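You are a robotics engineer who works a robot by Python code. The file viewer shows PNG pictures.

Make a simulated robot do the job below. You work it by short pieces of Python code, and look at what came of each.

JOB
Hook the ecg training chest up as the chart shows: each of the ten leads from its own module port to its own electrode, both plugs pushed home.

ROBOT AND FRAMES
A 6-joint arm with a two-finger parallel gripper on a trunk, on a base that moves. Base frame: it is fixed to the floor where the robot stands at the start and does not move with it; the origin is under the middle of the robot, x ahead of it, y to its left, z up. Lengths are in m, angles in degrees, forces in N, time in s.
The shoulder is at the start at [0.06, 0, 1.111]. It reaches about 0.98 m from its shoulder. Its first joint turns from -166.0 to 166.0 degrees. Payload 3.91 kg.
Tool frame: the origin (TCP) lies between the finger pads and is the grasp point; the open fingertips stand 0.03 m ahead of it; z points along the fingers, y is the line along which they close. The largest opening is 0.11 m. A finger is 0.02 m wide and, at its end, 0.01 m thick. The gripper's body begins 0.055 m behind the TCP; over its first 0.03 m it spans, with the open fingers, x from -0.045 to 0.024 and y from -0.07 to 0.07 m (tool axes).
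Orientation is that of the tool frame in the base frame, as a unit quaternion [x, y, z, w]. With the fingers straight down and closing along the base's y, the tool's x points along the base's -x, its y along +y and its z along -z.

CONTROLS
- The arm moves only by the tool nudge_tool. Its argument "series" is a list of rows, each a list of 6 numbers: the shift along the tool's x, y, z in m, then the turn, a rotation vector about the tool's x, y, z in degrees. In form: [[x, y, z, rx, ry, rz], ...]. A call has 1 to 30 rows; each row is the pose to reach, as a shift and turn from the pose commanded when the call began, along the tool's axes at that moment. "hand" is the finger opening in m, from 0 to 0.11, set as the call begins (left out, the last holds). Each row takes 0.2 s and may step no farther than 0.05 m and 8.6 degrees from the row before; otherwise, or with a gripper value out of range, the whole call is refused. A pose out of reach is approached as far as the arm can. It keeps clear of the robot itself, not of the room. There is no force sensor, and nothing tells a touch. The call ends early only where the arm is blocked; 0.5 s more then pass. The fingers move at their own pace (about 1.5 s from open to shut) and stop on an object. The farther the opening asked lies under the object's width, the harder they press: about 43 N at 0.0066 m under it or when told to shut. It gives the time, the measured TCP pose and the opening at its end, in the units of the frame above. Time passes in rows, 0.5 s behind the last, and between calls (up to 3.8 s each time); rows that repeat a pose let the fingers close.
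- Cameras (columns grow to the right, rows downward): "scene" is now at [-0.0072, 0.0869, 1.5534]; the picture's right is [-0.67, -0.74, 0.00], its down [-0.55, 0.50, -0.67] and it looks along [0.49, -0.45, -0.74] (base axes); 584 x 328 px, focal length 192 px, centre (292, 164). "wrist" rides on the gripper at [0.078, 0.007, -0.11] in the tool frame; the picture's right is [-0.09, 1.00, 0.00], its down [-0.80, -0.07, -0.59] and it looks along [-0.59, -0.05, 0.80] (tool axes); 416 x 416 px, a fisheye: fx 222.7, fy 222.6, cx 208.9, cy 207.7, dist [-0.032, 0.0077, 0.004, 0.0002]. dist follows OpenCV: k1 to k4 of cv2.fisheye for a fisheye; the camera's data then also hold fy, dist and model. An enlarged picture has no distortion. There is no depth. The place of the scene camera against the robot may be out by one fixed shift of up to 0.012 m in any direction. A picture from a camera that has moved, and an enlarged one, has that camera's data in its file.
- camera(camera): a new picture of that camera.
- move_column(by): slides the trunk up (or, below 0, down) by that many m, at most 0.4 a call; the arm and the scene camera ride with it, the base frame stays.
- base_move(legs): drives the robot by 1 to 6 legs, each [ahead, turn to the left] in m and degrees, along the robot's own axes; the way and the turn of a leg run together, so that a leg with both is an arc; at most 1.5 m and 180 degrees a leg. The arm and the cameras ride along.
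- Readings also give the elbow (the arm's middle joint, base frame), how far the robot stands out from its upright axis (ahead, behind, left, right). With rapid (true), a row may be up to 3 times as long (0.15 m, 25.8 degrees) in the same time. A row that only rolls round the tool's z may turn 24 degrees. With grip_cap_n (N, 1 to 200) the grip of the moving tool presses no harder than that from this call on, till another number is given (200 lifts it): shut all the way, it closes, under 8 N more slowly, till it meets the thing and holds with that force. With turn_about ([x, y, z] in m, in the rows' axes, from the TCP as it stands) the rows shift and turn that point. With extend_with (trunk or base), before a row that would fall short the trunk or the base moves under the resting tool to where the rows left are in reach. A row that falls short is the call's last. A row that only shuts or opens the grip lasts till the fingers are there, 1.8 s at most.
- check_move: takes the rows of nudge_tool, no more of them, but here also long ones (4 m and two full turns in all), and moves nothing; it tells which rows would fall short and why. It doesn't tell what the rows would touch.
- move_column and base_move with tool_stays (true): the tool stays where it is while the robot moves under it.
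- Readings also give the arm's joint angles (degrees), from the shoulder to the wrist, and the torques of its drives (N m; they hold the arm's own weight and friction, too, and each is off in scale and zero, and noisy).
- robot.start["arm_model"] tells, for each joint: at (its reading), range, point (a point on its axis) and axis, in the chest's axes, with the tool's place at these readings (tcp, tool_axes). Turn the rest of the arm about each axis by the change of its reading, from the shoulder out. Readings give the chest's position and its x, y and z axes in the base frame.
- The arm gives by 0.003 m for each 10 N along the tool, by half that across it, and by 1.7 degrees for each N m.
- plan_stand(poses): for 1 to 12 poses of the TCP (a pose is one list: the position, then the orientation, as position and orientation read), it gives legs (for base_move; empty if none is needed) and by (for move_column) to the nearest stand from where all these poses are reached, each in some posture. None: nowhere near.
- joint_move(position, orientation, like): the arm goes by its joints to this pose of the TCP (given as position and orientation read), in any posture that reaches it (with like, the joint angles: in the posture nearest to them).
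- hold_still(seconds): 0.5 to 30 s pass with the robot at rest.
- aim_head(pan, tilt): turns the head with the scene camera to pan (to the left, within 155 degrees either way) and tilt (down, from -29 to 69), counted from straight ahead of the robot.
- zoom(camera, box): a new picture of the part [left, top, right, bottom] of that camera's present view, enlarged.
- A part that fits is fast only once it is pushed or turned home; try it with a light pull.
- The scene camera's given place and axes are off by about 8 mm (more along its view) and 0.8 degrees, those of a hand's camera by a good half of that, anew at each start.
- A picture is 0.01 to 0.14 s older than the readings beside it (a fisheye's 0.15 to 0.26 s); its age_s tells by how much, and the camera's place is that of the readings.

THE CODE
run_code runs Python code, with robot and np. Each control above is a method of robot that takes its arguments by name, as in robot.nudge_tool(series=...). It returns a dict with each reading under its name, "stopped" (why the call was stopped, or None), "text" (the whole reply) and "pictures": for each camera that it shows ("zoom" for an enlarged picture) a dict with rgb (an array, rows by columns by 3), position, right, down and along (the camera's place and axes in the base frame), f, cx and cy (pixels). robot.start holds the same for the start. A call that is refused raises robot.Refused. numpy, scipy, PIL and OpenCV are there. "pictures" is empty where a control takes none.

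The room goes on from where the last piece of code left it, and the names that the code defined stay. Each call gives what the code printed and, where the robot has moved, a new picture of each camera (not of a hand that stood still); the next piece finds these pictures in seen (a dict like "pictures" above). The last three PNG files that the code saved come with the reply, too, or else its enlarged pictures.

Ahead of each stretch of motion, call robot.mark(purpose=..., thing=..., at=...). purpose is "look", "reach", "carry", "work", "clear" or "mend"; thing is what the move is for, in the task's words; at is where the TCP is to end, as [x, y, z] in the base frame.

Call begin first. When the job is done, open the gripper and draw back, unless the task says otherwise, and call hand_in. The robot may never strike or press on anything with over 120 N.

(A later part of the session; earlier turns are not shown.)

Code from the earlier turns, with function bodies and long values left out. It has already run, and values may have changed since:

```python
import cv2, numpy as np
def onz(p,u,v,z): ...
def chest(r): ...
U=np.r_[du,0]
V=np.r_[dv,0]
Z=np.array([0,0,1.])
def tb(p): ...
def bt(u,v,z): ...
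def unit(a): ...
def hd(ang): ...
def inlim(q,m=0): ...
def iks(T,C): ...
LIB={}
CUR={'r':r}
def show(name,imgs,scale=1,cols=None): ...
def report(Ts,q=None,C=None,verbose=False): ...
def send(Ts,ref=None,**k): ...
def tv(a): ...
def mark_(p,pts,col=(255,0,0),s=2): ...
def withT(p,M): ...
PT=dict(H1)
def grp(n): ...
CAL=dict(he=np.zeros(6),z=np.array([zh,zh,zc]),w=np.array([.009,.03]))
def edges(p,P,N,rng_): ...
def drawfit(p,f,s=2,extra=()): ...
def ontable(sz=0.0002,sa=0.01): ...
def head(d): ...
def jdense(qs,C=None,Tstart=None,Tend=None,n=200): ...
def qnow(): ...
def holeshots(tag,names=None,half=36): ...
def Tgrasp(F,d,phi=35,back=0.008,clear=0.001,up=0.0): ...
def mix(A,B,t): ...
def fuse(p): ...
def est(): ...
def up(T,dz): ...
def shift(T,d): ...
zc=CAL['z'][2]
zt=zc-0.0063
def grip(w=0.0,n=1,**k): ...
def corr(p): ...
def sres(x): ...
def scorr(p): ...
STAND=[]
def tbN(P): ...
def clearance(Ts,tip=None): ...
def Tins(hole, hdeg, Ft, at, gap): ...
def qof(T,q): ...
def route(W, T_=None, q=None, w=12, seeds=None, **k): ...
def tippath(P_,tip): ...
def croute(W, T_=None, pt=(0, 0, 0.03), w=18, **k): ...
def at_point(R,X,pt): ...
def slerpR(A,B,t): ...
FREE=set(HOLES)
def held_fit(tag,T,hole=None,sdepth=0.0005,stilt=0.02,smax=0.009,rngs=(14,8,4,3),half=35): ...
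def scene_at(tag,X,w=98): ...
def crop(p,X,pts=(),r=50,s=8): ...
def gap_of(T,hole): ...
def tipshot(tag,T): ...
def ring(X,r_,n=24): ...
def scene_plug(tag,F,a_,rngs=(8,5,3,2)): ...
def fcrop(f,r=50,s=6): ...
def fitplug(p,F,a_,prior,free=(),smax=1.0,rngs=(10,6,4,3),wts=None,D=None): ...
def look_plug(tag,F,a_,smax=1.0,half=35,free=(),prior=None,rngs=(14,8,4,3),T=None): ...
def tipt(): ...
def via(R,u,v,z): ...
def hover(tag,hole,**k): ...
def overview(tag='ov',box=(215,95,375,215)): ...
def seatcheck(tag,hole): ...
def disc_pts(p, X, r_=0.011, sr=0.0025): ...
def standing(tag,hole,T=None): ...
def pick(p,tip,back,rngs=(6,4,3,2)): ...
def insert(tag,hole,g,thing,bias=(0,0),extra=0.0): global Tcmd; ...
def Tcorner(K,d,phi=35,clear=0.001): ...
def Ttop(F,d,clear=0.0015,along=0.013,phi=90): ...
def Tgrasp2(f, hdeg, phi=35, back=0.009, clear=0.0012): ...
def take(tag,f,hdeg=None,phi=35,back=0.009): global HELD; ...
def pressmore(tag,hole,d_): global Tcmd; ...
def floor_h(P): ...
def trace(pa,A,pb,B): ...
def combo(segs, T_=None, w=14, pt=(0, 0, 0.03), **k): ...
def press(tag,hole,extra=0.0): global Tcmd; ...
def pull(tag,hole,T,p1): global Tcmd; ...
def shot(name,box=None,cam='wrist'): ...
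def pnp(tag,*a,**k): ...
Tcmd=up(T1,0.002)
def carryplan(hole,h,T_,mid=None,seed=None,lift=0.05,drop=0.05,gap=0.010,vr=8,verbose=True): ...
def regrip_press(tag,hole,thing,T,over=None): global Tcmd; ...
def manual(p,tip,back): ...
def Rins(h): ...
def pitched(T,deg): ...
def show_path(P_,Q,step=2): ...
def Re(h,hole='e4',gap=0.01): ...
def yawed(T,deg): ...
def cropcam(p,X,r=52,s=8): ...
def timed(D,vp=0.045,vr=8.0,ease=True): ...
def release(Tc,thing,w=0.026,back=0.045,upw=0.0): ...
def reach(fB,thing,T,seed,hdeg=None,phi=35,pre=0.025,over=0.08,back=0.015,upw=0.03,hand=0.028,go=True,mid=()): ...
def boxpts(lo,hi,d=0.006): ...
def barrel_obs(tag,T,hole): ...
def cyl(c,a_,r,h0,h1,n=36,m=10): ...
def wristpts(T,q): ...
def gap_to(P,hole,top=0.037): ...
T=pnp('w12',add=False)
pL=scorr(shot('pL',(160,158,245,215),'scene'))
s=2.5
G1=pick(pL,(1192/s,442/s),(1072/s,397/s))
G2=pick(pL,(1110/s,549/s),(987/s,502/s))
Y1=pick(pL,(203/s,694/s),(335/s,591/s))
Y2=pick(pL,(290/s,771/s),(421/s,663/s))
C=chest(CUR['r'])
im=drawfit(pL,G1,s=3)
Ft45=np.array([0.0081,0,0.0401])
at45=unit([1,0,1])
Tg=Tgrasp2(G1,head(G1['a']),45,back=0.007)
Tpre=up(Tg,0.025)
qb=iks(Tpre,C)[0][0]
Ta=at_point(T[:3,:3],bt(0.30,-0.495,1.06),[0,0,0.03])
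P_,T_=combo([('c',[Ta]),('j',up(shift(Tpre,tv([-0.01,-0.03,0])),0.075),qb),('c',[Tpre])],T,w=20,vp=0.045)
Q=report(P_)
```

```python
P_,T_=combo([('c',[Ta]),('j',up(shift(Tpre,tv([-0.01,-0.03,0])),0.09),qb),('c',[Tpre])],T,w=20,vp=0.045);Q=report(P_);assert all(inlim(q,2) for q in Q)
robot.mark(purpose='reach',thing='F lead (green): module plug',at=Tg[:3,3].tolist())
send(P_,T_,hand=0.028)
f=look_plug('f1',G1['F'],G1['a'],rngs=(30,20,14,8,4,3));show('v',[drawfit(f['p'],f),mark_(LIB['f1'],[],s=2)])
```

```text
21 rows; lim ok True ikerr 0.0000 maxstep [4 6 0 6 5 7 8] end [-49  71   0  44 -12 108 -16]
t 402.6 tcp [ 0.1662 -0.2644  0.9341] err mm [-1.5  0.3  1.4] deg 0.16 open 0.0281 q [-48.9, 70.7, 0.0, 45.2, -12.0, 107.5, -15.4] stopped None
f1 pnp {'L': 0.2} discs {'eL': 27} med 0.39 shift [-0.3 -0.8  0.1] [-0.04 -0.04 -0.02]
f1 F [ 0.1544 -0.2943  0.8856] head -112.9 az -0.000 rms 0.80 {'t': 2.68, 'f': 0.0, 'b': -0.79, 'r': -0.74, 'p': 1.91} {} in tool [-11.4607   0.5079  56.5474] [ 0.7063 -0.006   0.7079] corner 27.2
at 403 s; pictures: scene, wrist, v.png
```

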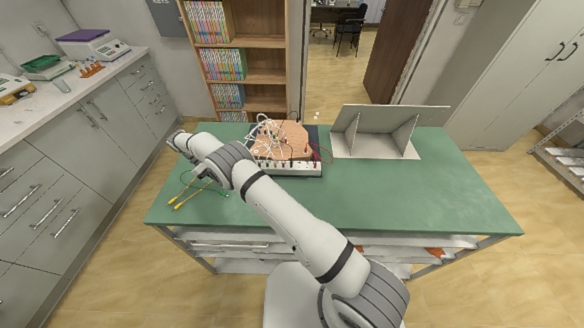

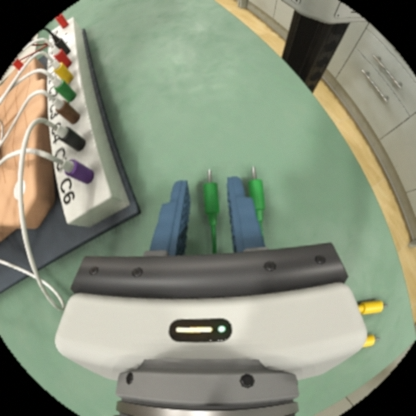

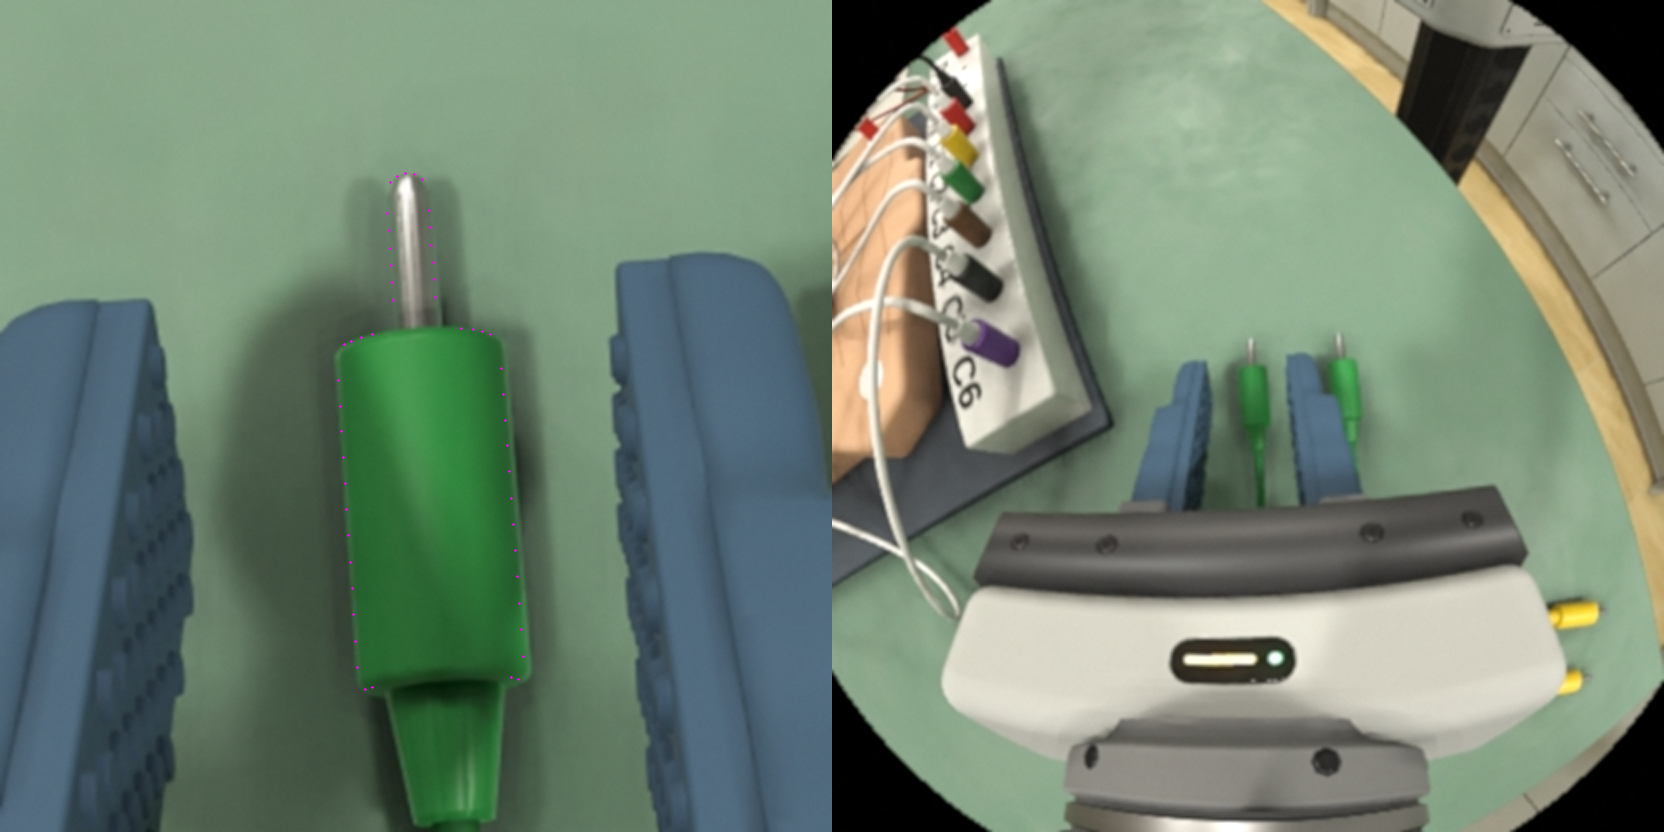

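```python
g=take('f2',f,phi=45,back=0.007);fit8=drawfit(g['p'],g)
T_=est();R0=yawed(T_,15)
W=[up(shift(T_,0.01*hd(-110)),0.02),via(yawed(T_,8),0.125,-0.40,0.925),via(R0,0.11,-0.55,0.945)]
P_,T_=croute(W,T_,w=18,vp=0.028);Q=report(P_);print(clearance(P_,tipt()))
robot.mark(purpose='carry',thing='F lead (green): draw it out from under the yellow lead',at=W[-1][:3,3].tolist())
send(P_,T_)
pL=scorr(shot('pL',(160,150,290,225),'scene'));show('v',[pL],2.5);show('v2',[fit8])
```

```text
t 403.9 tcp [ 0.1656 -0.2642  0.9085] err mm [-1.6 -0.1  0.8] deg 0.51 open 0.0279 q [-49.1, 72.9, 0.0, 44.9, -12.4, 105.6, -15.0] stopped None
t 404.7 open 0.0112 tcp [ 0.1636 -0.2651  0.9078] None
f2 pnp {'L': 0.2} discs {} med 0.00 shift [ 0.4 -0.5 -0.5] [ 0.04  0.04 -0.01]
f2 F [ 0.1534 -0.2947  0.8856] head -112.7 az -0.000 rms 0.76 {'p': 2.18, 'f': 0.01, 'b': 0.27, 't': 2.44} {} in tool [ 6.4469 -0.242  37.8518] [ 0.7073 -0.0007  0.7069] corner 1.3
13 rows; lim ok True ikerr 0.0000 maxstep [ 1  5  0 10  2  5  1] end [-39  37   0 110 -30  71 -22]
{'body': (26, 4), 'shell': (64, 4), 'cam': (165, 0), 'wrist': (90, 0), 'tip': (17, 0)}
t 407.5 tcp [ 0.1142 -0.5194  0.9657] err mm [ 0.3 -0.5 -1.5] deg 0.28 open 0.0113 q [-39.0, 37.5, 0.0, 110.4, -29.8, 71.3, -21.4] stopped None
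at 408 s; pictures: scene, wrist, v.png, v2.png
```

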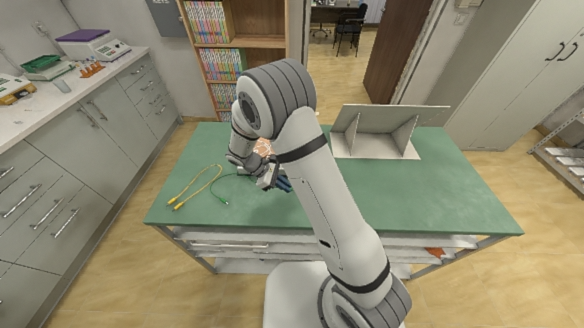

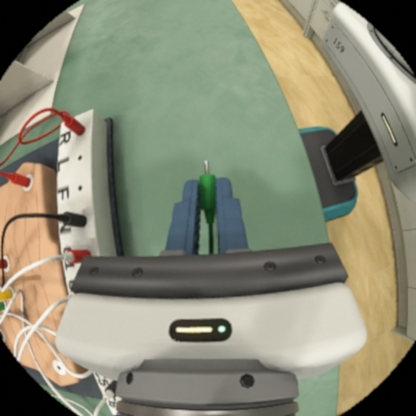

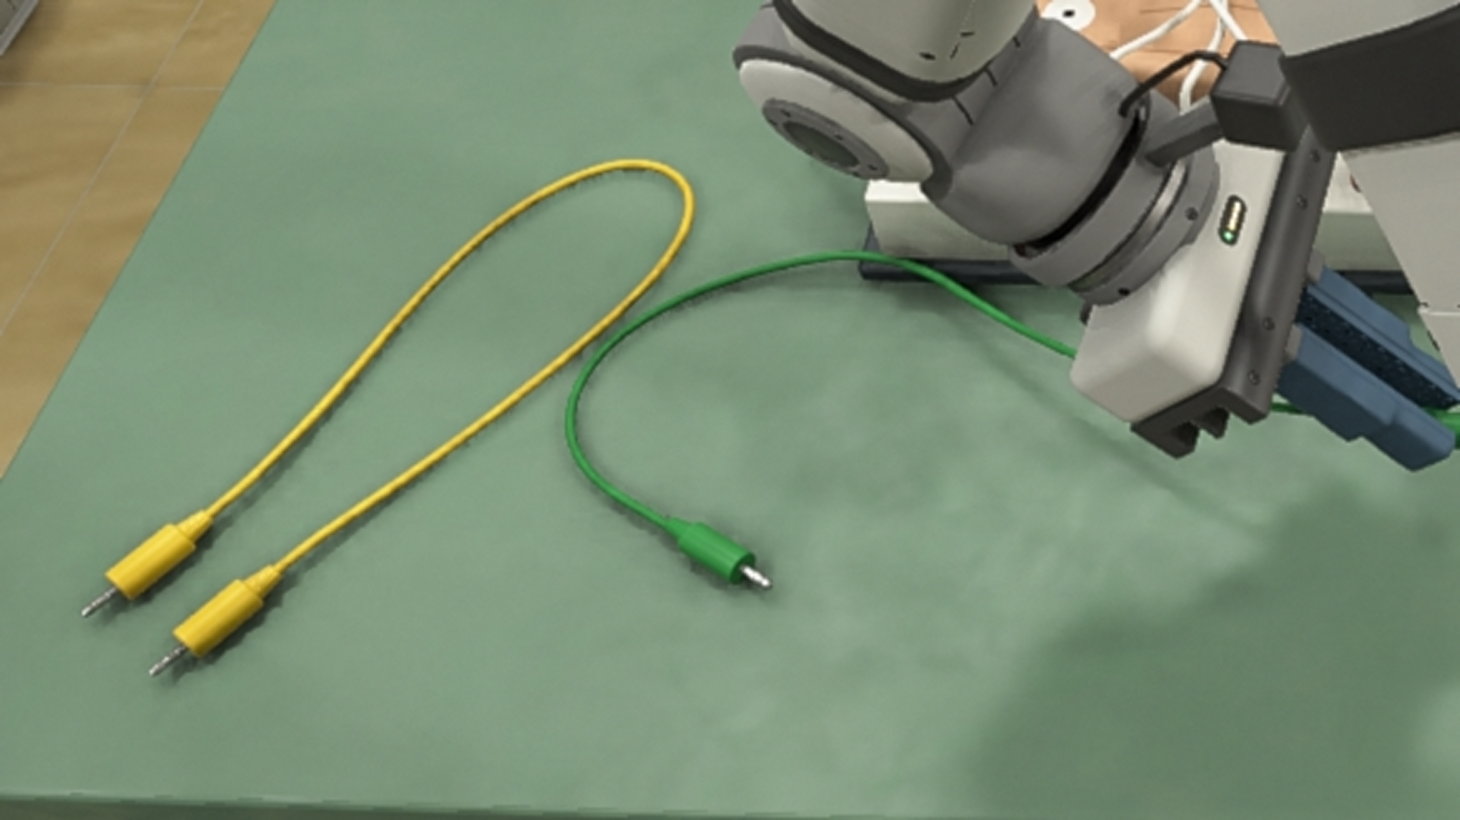

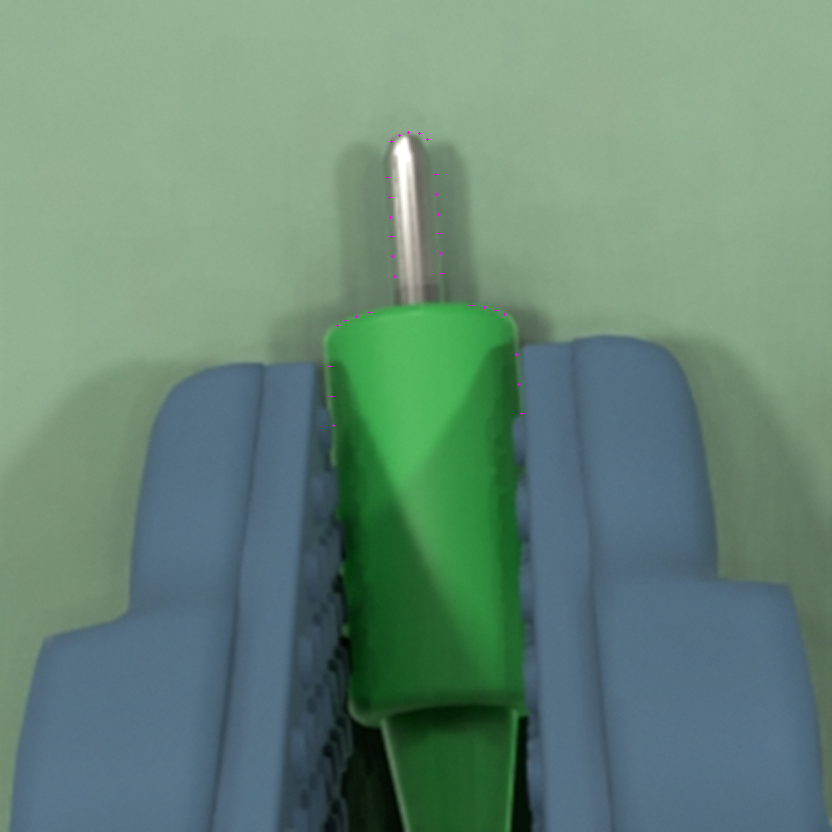

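```python
T_=est();Th=Re(-18,'F',0.011)
P_,T_=combo([('j',via(Re(-25),0.115,-0.71,1.15),np.array([-15,0,0,135,-70,35,100.])),('c',[via(Re(-20),0.22,-0.59,1.035),up(Th,0.03),Th])],T_,w=20,vp=0.04)
Q=report(P_);print(clearance(P_,tipt()));show_path(P_,Q,2)
```

```text
26 rows; lim ok True ikerr 0.0000 maxstep [ 3  7  0  3  9  3 14] end [ -27   25    0  134 -111   33  151]
{'body': (90, 25), 'shell': (131, 0), 'cam': (102, 25), 'wrist': (145, 0), 'tip': (11, 25)}
0 [ 0.1102 -0.5541  0.9491] [-0.17 -0.98 -0.02] [-39  36   0 112 -30  70 -18]
2 [ 0.1095 -0.573   0.9725] [-0.29 -0.95 -0.14] [-37  28   0 118 -33  65  -5]
4 [ 0.1091 -0.5918  0.9958] [-0.38 -0.88 -0.28] [-35  21   0 123 -36  60   9]
6 [ 0.109  -0.6104  1.0191] [-0.43 -0.79 -0.43] [-33  14   0 128 -40  56  22]
8 [ 0.1093 -0.629   1.0427] [-0.44 -0.67 -0.59] [-31   7   0 132 -43  52  35]
10 [ 0.11   -0.6476  1.0666] [-0.4  -0.53 -0.74] [-28   0   0 136 -47  49  48]
12 [ 0.1112 -0.6664  1.0913] [-0.32 -0.38 -0.87] [-25  -7   0 139 -51  45  60]
14 [ 0.1127 -0.6855  1.1168] [-0.2  -0.21 -0.96] [-21 -14   0 142 -54  40  71]
16 [ 0.1171 -0.7023  1.1407] [-0.04 -0.04 -1.  ] [-17 -19   0 144 -57  35  83]
18 [ 0.1599 -0.6587  1.1008] [ 0. -0. -1.] [-21  -7   0 142 -73  32 106]
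20 [ 0.2015 -0.6112  1.0551] [ 0.  0. -1.] [-26   6   0 137 -85  32 122]
22 [ 0.2331 -0.5803  0.9926] [ 0.  0. -1.] [ -27   18    0  134 -101   32  139]
24 [ 0.2387 -0.5762  0.9529] [-0.  0. -1.] [ -27   24    0  134 -110   33  150]
25 [ 0.2387 -0.5762  0.9518] [-0.  0. -1.] [ -27   25    0  134 -111   33  151]
at 409 s; pictures: none, as the robot has not moved
```

```python
import inspect
T_=est();Th=Re(-18,'F',0.011)
print('now',tb(T_[:3,3]),CUR['r']['joint angles'])
Q=report(P_);show_path(P_,Q,2)
print(FREE)
overview('F_o0',[150,20,470,260]) if False else None
```

```text
now [ 0.1144 -0.5183  0.9654] [-39.0, 37.5, 0.0, 110.4, -29.8, 71.3, -21.4]
26 rows; lim ok True ikerr 0.0000 maxstep [ 3  7  0  3  9  3 14] end [ -27   25    0  134 -111   33  151]
0 [ 0.1102 -0.5541  0.9491] [-0.17 -0.98 -0.02] [-39  36   0 112 -30  70 -18]
2 [ 0.1095 -0.573   0.9725] [-0.29 -0.95 -0.14] [-37  28   0 118 -33  65  -5]
4 [ 0.1091 -0.5918  0.9958] [-0.38 -0.88 -0.28] [-35  21   0 123 -36  60   9]
6 [ 0.109  -0.6104  1.0191] [-0.43 -0.79 -0.43] [-33  14   0 128 -40  56  22]
8 [ 0.1093 -0.629   1.0427] [-0.44 -0.67 -0.59] [-31   7   0 132 -43  52  35]
10 [ 0.11   -0.6476  1.0666] [-0.4  -0.53 -0.74] [-28   0   0 136 -47  49  48]
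12 [ 0.1112 -0.6664  1.0913] [-0.32 -0.38 -0.87] [-25  -7   0 139 -51  45  60]
14 [ 0.1127 -0.6855  1.1168] [-0.2  -0.21 -0.96] [-21 -14   0 142 -54  40  71]
16 [ 0.1171 -0.7023  1.1407] [-0.04 -0.04 -1.  ] [-17 -19   0 144 -57  35  83]
18 [ 0.1599 -0.6587  1.1008] [ 0. -0. -1.] [-21  -7   0 142 -73  32 106]
20 [ 0.2015 -0.6112  1.0551] [ 0.  0. -1.] [-26   6   0 137 -85  32 122]
22 [ 0.2331 -0.5803  0.9926] [ 0.  0. -1.] [ -27   18    0  134 -101   32  139]
24 [ 0.2387 -0.5762  0.9529] [-0.  0. -1.] [ -27   24    0  134 -110   33  150]
25 [ 0.2387 -0.5762  0.9518] [-0.  0. -1.] [ -27   25    0  134 -111   33  151]
{'L', 'eF', 'eL', 'F'}
at 409 s; pictures: none, as the robot has not moved
```

```python
robot.mark(purpose='carry',thing='green lead F, plug to module port F',at=Th[:3,3].tolist())
send(P_,T_)
g=hover('Fh','F')
```

```text
t 414.3 tcp [ 0.2166 -0.5701  0.9819] err mm [-1.  -1.  -1.2] deg 0.29 open 0.0113 q [-26.8, 24.6, 0.0, 133.7, -110.4, 32.9, 150.6] stopped None
Fh pnp {'L': 0.5, 'F': 0.5, 'eL': 0.2} discs {'eL': 26} med 0.37 shift [-0.9  0.2 -0.9] [ 0.03 -0.    0.05]
Fh in tool [ 6.5058 -0.0535 37.6792] [ 0.7036 -0.0011  0.7106] was [ 6.4469 -0.242  37.8518] rms 0.88 {'p': 0.92, 'f': -0.0, 'b': -0.51, 't': 0.8}
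   tip - hole mm (u,v,z) [-0.13  0.56 12.02] lean deg (u,v) [-0.  0.]
at 414 s; pictures: scene, wrist, v.png
```

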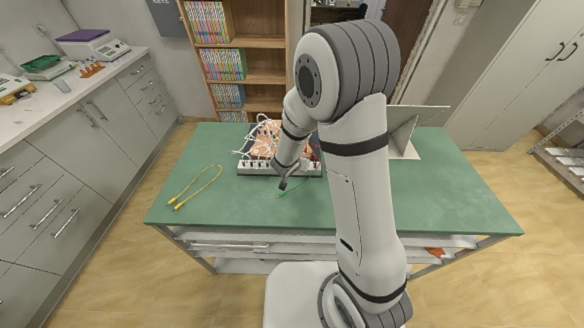

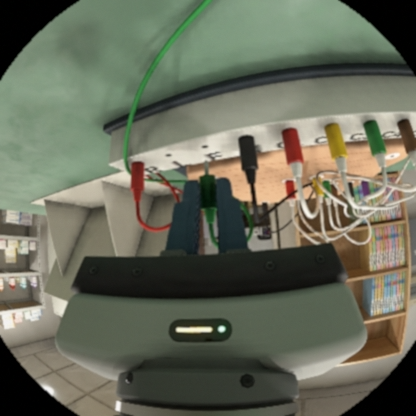

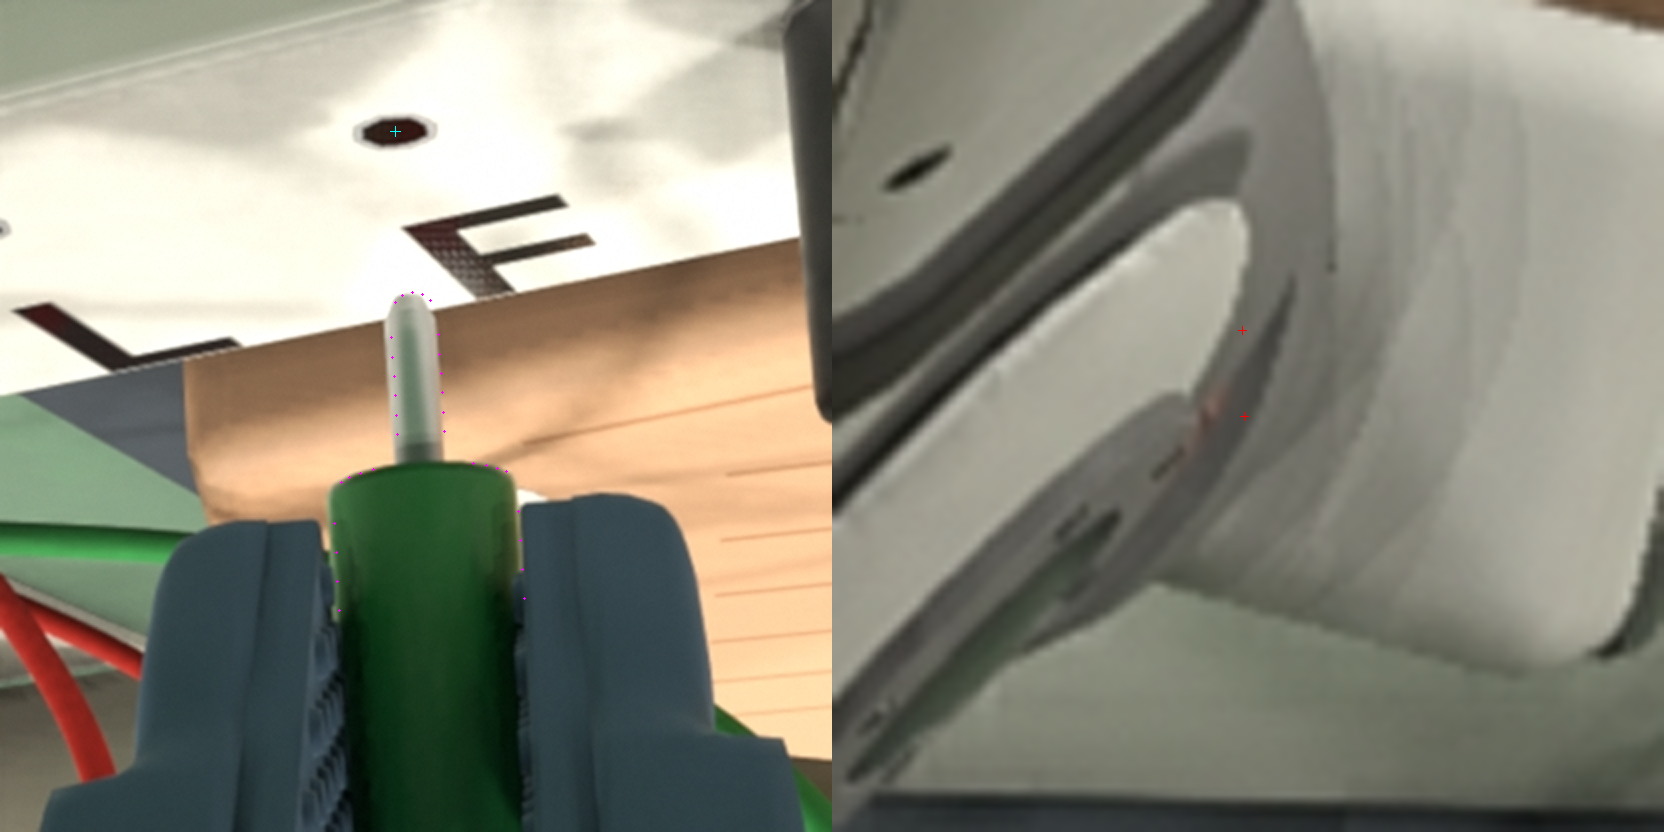

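```python
a=shot('F_c1',[95,120,255,280]);b=shot('F_c2',[240,130,340,230],'scene')
show('v',[a,b])
```

```text
at 414 s; pictures: v.png
```

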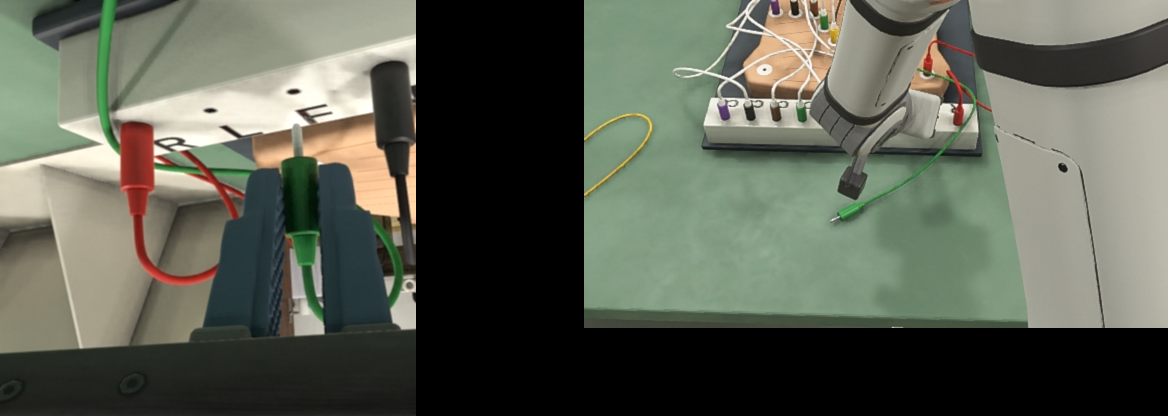

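```python
a=shot('F_c3',[118,150,198,230]);b=shot('F_c4',[295,120,355,180],'scene')
show('v',[a,b],2)
```

```text
at 414 s; pictures: none, as the robot has not moved
```

View /tmp

```text
4.0K	/tmp
```

```python
from PIL import Image
print(a['rgb'].shape,b['rgb'].shape)
Image.fromarray(a['rgb']).resize((1000,1000),Image.LANCZOS).save('va.png')
Image.fromarray(b['rgb']).resize((1000,int(1000*b['rgb'].shape[0]/b['rgb'].shape[1])),Image.LANCZOS).save('vb.png')
```

```text
(416, 416, 3) (328, 584, 3)
at 414 s; pictures: va.png, vb.png
```

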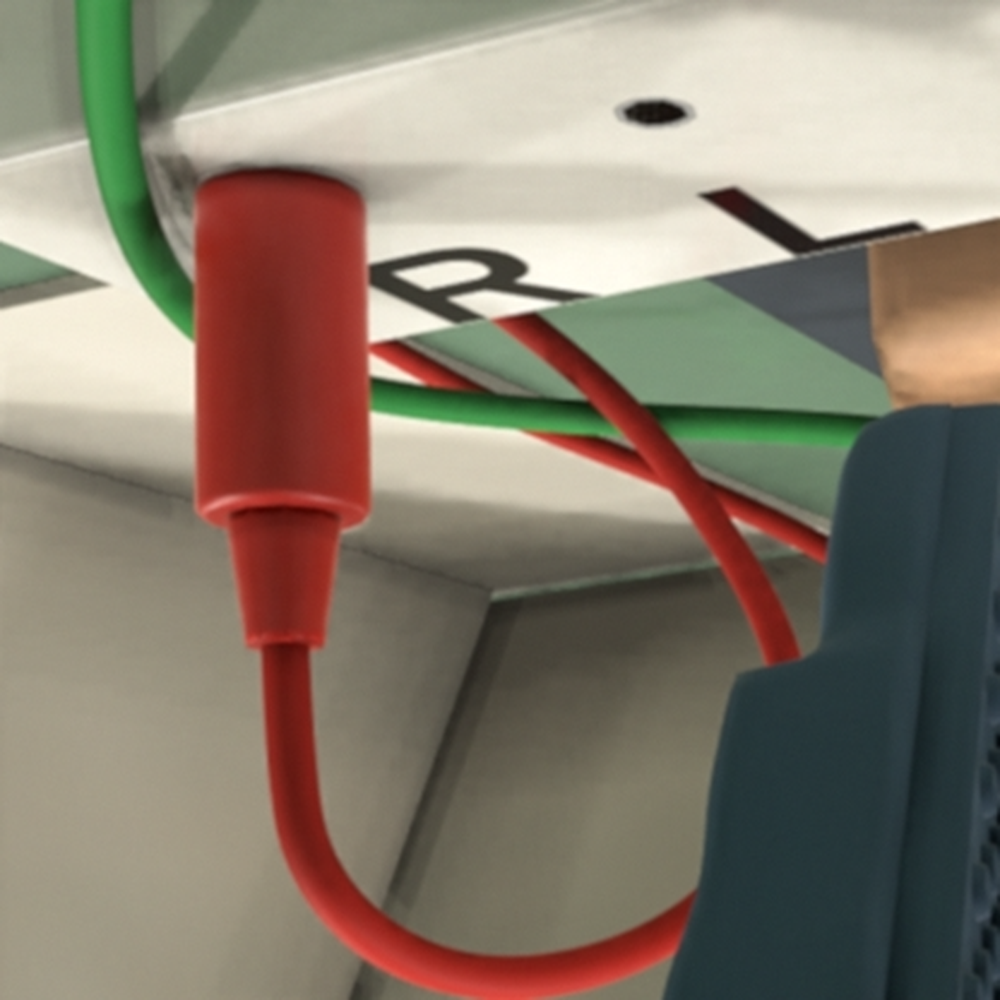

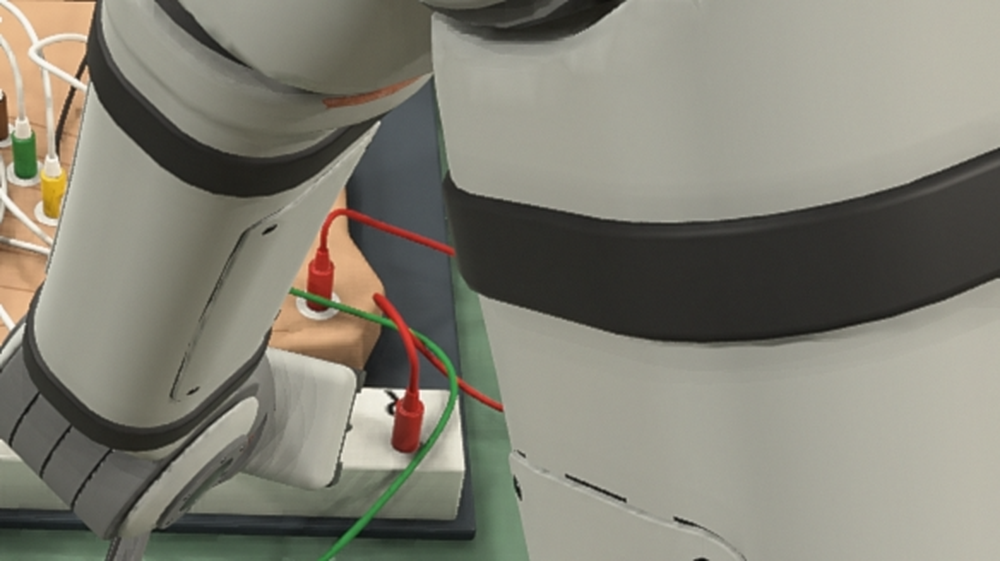

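```python
T=insert('Fp','F',g,'green lead F, plug into module port F',bias=(0,0.0002),extra=0.001)
```

```text
t 415.6 tcp [ 0.2176 -0.5687  0.9666] err mm [-0.3  0.5  1.5] deg 0.12 open 0.0113 q [-26.9, 27.1, 0.0, 133.7, -113.8, 33.9, 154.7] stopped None
Fpa pnp {'L': 0.2, 'eL': 0.2} discs {'eL': 21} med 0.43 shift [ 0.3 -1.3 -1. ] [-0.02  0.02  0.02]
   short of cmd mm [-0.6  0.3  1.9] front - hole [-0.68  0.52  8.76] tq [1.34, -14.27, 0.02, -4.07, -0.38, 0.73, -0.08]
t 416.7 tcp [ 0.2163 -0.5683  0.9586] err mm [-1.6  0.9 12.1] deg 1.62 open 0.0113 q [-27.4, 29.1, 0.0, 134.0, -117.2, 36.4, 159.1] stopped None
Fpb pnp {} discs {} med 0.00 shift [0. 0. 0.] [0. 0. 0.]
   short of cmd mm [-1.6  0.9 13.3] front - hole [-0.72  0.79  2.23] tq [0.03, -2.1, 0.1, 3.57, 0.42, -4.15, -0.04]
pressed; no pull yet
at 417 s; pictures: scene, wrist, v.png
```

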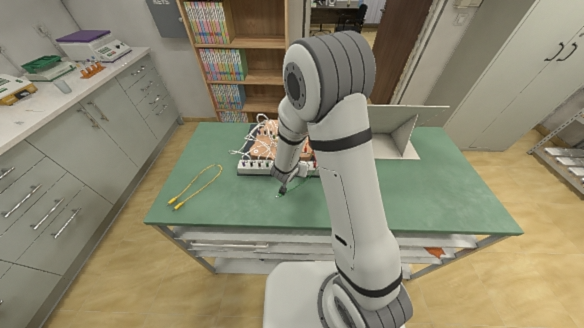

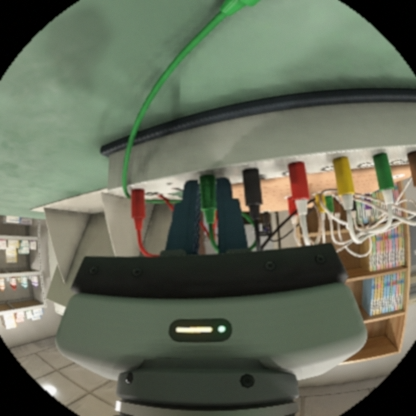

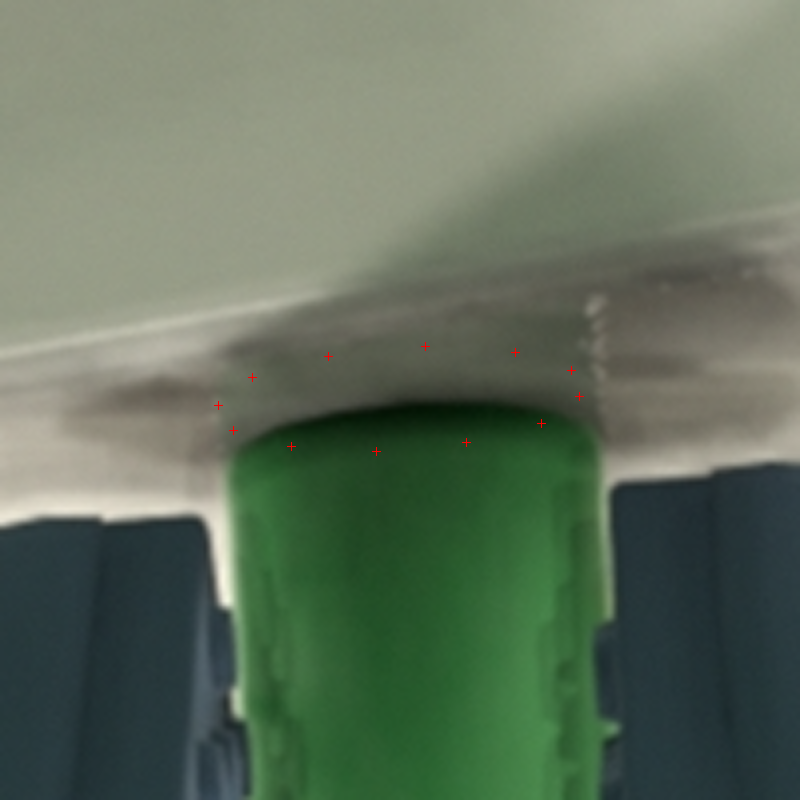

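```python
T=pnp('Fq',add=False)
ims=[]
for h in ['R','N','C1','C2']:
    f=barrel_obs('Fq',T,h);print(h,np.round(1000*(tb(f['F'])-tb(PT[h])),2),'rms %.2f'%f['rms']);ims.append(drawfit(f['p'],f))
f=barrel_obs('Fq',T,'F');print('F',np.round(1000*(tb(f['F'])-tb(PT['F'])),2),'rms %.2f'%f['rms']);ims.append(drawfit(f['p'],f))
a=shot('Fq_w',[160,140,280,260]);ims.append(cv2.resize(a['rgb'],None,fx=2,fy=2,interpolation=cv2.INTER_CUBIC))
show('v',ims,0.7,3)
```

```text
Fq pnp {} discs {} med 0.00 shift [0. 0. 0.] [0. 0. 0.]
R [0.18 0.28 2.29] rms 0.96
N [-0.03  0.2   2.11] rms 0.99
C1 [-0.05  0.06  1.87] rms 0.80
C2 [-0.08  0.08  1.41] rms 0.73
F [0.03 0.07 1.86] rms 1.10
at 417 s; pictures: v.png
```

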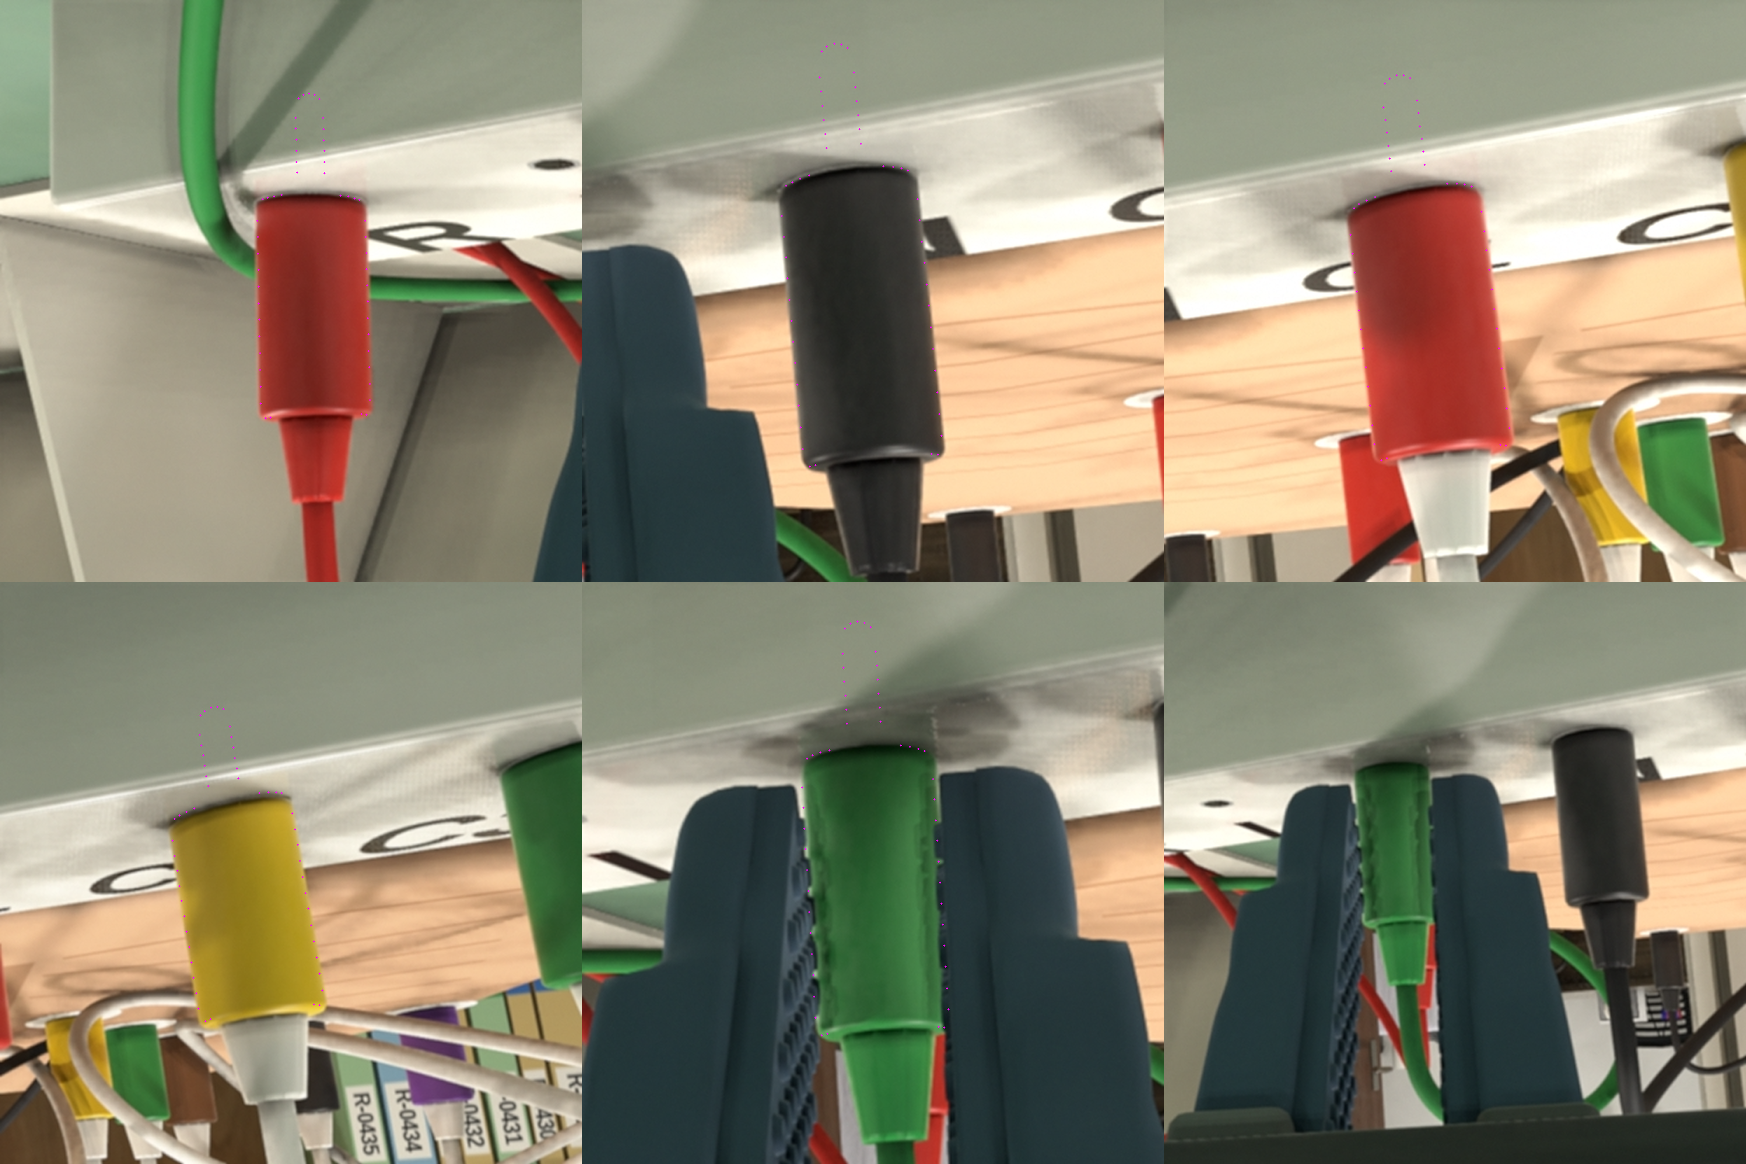

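```python
from scipy.optimize import least_squares
from scipy.spatial.transform import Rotation as Rot
def pnpb(tag,holes,T=None,quiet=False):
    # hand pose from the rays to the fronts of seated plugs
    T=pnp(tag,add=False) if T is None else T
    for it in range(2):
        C=(T@CAL['H'])[:3,3];obs=[]
        for h in holes:
            f=barrel_obs(tag,T,h)
            if f['rms']<1.6:obs.append((h,unit(f['F']-C)))
        def res(x):
            R=Rot.from_rotvec(x[3:]).as_matrix();r=[]
            for h,d in obs:
                w=PT[h]-(C+x[:3]);d2=R@d;r+=list((w-(w@d2)*d2)/0.00015)
            return np.r_[r,x[:3]/0.0015,x[3:]/0.003]
        s=least_squares(res,np.zeros(6),loss='soft_l1');x=s.x;D=np.eye(4);D[:3,:3]=Rot.from_rotvec(x[3:]).as_matrix();D[:3,3]=C+x[:3]-D[:3,:3]@C;T=D@T
        if not quiet:print(tag,'barrels',{h:round(0.15*np.linalg.norm(s.fun[3*i:3*i+3]),2) for i,(h,d) in enumerate(obs)},'shift',np.round(1000*np.array([x[:3]@k for k in(U,V,Z)]),2),np.round(np.degrees(x[3:]),2))
        if np.linalg.norm(x[:3])<0.0006:break
    return T
def seat_b(tag,hole,holes):
    T=pnpb(tag,holes);f=barrel_obs(tag,T,hole);print(hole,'front',np.round(1000*(tb(f['F'])-tb(PT[hole])),2),'rms %.2f'%f['rms'],'held front',gap_of(T,hole),'tq',CUR['r']['joint torques']);return T,f
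NB=['R','N','C1','C2']
T,f1=seat_b('Fr','F',NB)
Tp=Tcmd.copy();Tp[2,3]=T[2,3]+0.003
send([mix(Tcmd,Tp,0.55),Tp],Tcmd);Tcmd=Tp
T,f2=seat_b('Fs','F',NB)
show('v',[drawfit(f['p'],f) for f in(f1,f2)])
```

```text
Fr pnp {} discs {} med 0.00 shift [0. 0. 0.] [0. 0. 0.]
Fr barrels {'R': np.float64(0.02), 'N': np.float64(0.17), 'C1': np.float64(0.07), 'C2': np.float64(0.25)} shift [-0.21 -0.16 -1.55] [ 0.24 -0.01 -0.05]
Fr barrels {'R': np.float64(0.05), 'N': np.float64(0.12), 'C1': np.float64(0.1), 'C2': np.float64(0.2)} shift [-0.03  0.06 -0.01] [ 0.03 -0.01 -0.01]
F front [-0.04 -0.12 -0.27] rms 1.20 held front [-1.08  0.71  0.21] tq [0.03, -2.1, 0.1, 3.57, 0.42, -4.15, -0.04]
t 417.6 tcp [ 0.2184 -0.5709  0.9603] err mm [ 0.5 -1.6 -0.5] deg 0.28 open 0.0113 q [-26.9, 28.1, 0.0, 133.6, -114.4, 34.1, 155.6] stopped None
Fs pnp {} discs {} med 0.00 shift [0. 0. 0.] [0. 0. 0.]
Fs barrels {'R': np.float64(0.03), 'N': np.float64(0.12), 'C1': np.float64(0.09), 'C2': np.float64(0.23)} shift [-1.21  0.71 -0.9 ] [ 0.13  0.   -0.06]
Fs barrels {'R': np.float64(0.03), 'N': np.float64(0.19), 'C1': np.float64(0.07), 'C2': np.float64(0.08)} shift [-0.03  0.09  0.11] [ 0.04 -0.02 -0.03]
F front [-0.   -0.05  0.2 ] rms 0.68 held front [-0.81  0.58  0.39] tq [1.08, -17.11, 0.12, -6.63, -0.94, 1.4, -0.05]
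at 418 s; pictures: scene, wrist, v.png
```

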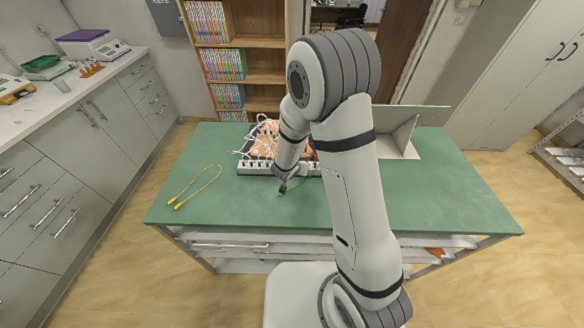

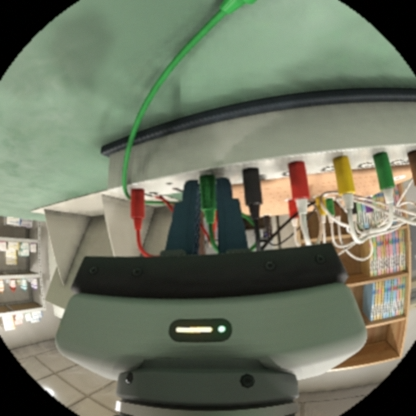

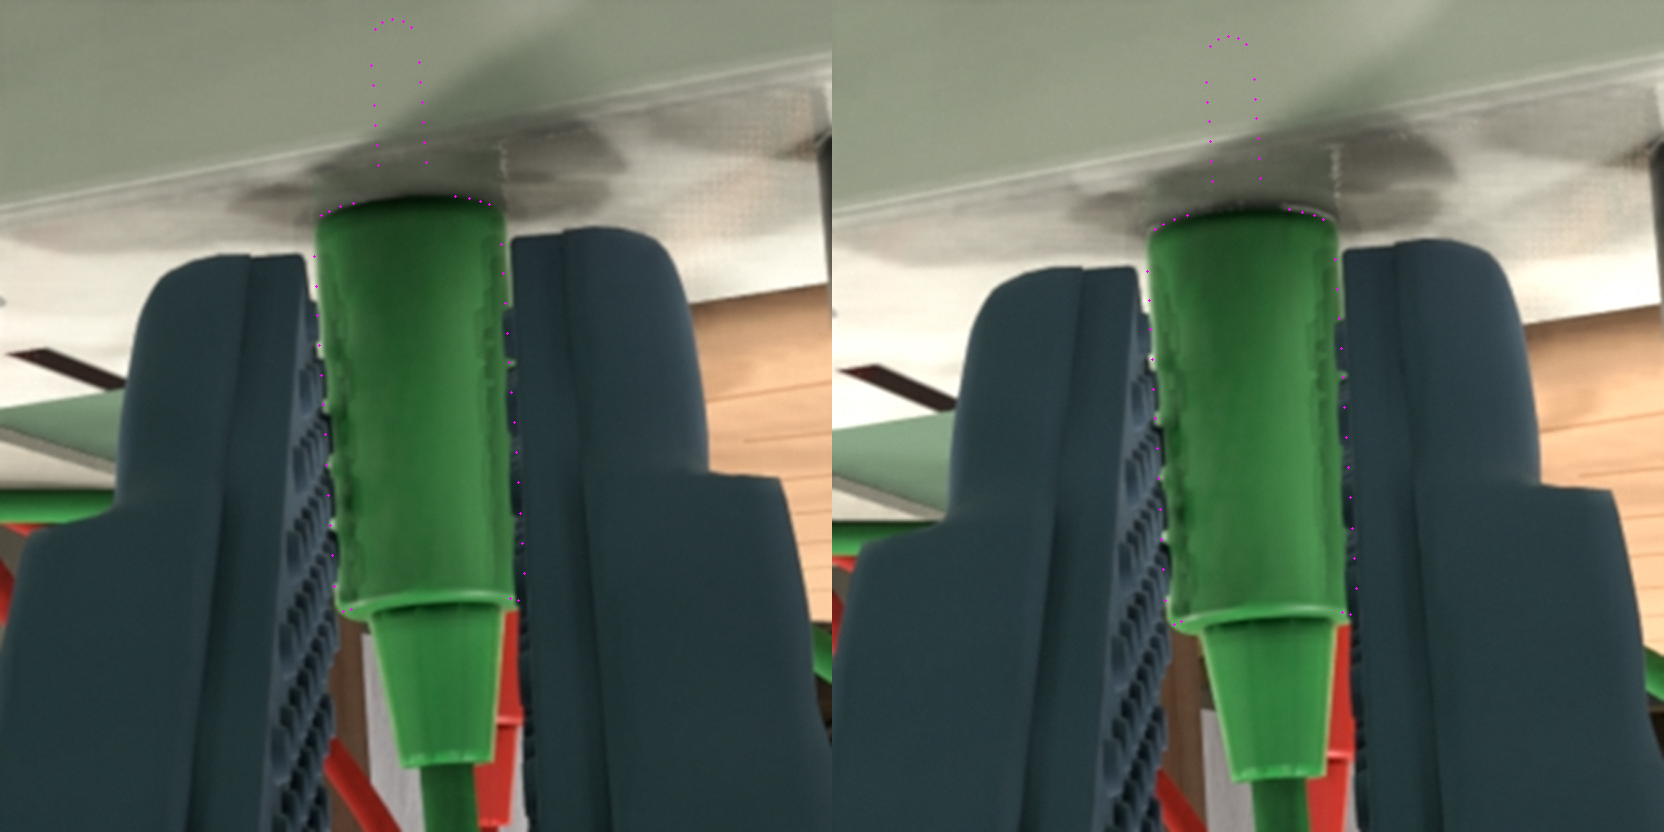

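```python
if 'F' not in STAND:STAND.append('F')
p=scorr(shot('G2s',[265,175,305,215],'scene'))
pw=withT(shot('G2w',[205,0,285,60]),T@CAL['H'])
show('v',[p,pw],2)
```

```text
at 418 s; pictures: none, as the robot has not moved
```

```python
show('v',[p],2);show('v2',[pw],2)
```

```text
at 418 s; pictures: v.png, v2.png
```

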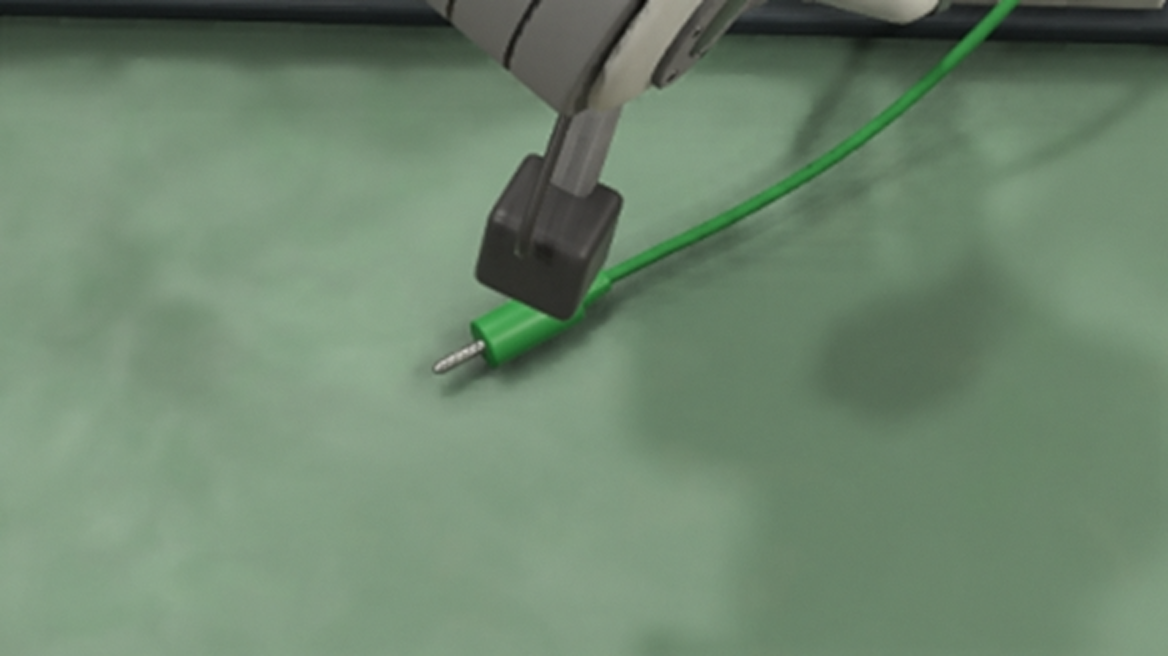

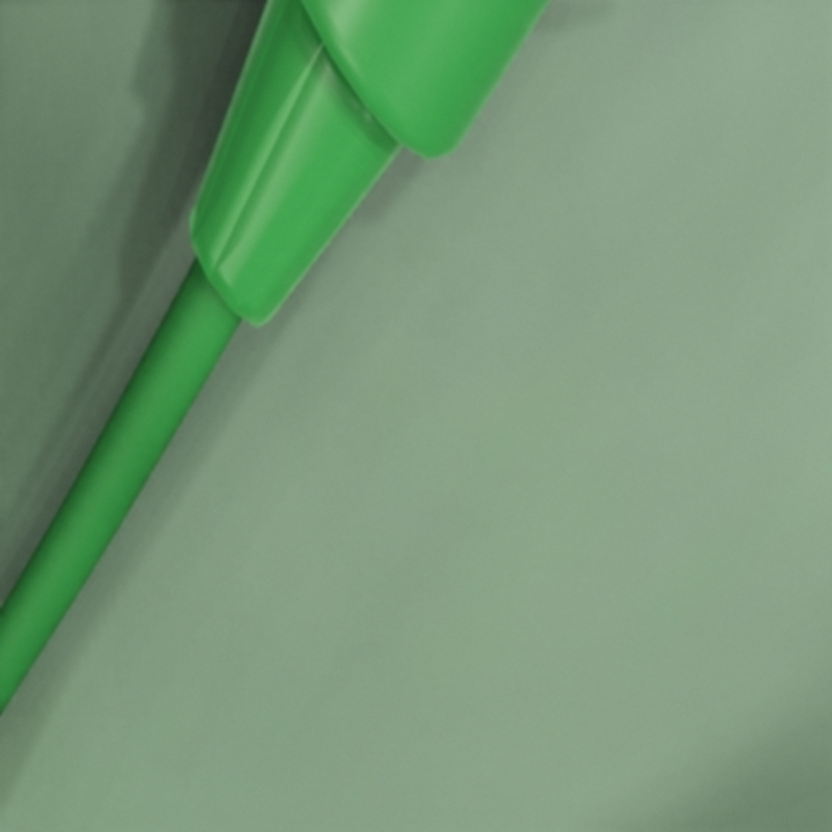

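```python
m=manual(p,(433/2,370/2),(610/2,280/2));print(tb(m['F']),head(m['a']))
A_=onz(pw,225/2,285/2,zc);B_=onz(pw,30/2,615/2,zt+0.002);print(tb(A_),tb(B_))
G2=fitplug(p,m['F'],m['a'],ontable(0.00005,0.002),rngs=(6,4,3,2),wts=dict(b=1,p=.1,f=.8,r=.1,t=.3));print(tb(G2['F']),head(G2['a']),G2['rms'])
show('v',[drawfit(p,G2)],1)
C=chest(CUR['r'])
for hh in [95,105,115,head(G2['a'])]:
    Tg=Tgrasp2(G2,hh,35);L_,d=iks(Tg,C);print(hh,round(d,3),[np.round(q).astype(int).tolist() for q in L_],clearance([Tg],[0,0,0.03]))
```

```text
len 0.05041954324574285
[ 0.12   -0.4987  0.8856] 122.33252879735286
[ 0.1374 -0.5244  0.8856] [ 0.1506 -0.5428  0.8813]
[ 0.121  -0.4993  0.8856] 121.83861117559535 0.6086806869981017
95 0.403 [[1, 42, 0, 129, 79, 56, 11], [1, 42, 0, 129, -101, -56, -169]] {'body': (11, 0), 'shell': (42, 0), 'cam': (146, 0), 'wrist': (59, 0), 'tip': (8, 0)}
105 0.435 [[0, 44, 0, 123, 68, 59, 15], [0, 44, 0, 123, -112, -59, -165]] {'body': (-27, 0), 'shell': (4, 0), 'cam': (146, 0), 'wrist': (59, 0), 'tip': (8, 0)}
115 0.465 [[-1, 45, 0, 117, 58, 63, 18], [-1, 45, 0, 117, -122, -63, -162]] {'body': (-61, 0), 'shell': (-33, 0), 'cam': (146, 0), 'wrist': (22, 0), 'tip': (8, 0)}
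121.83861117559535 0.485 [[-2, 47, 0, 114, 52, 66, 19], [-2, 47, 0, 114, -128, -66, -161]] {'body': (-64, 0), 'shell': (-33, 0), 'cam': (146, 0), 'wrist': (-5, 0), 'tip': (8, 0)}
at 418 s; pictures: v.png
```

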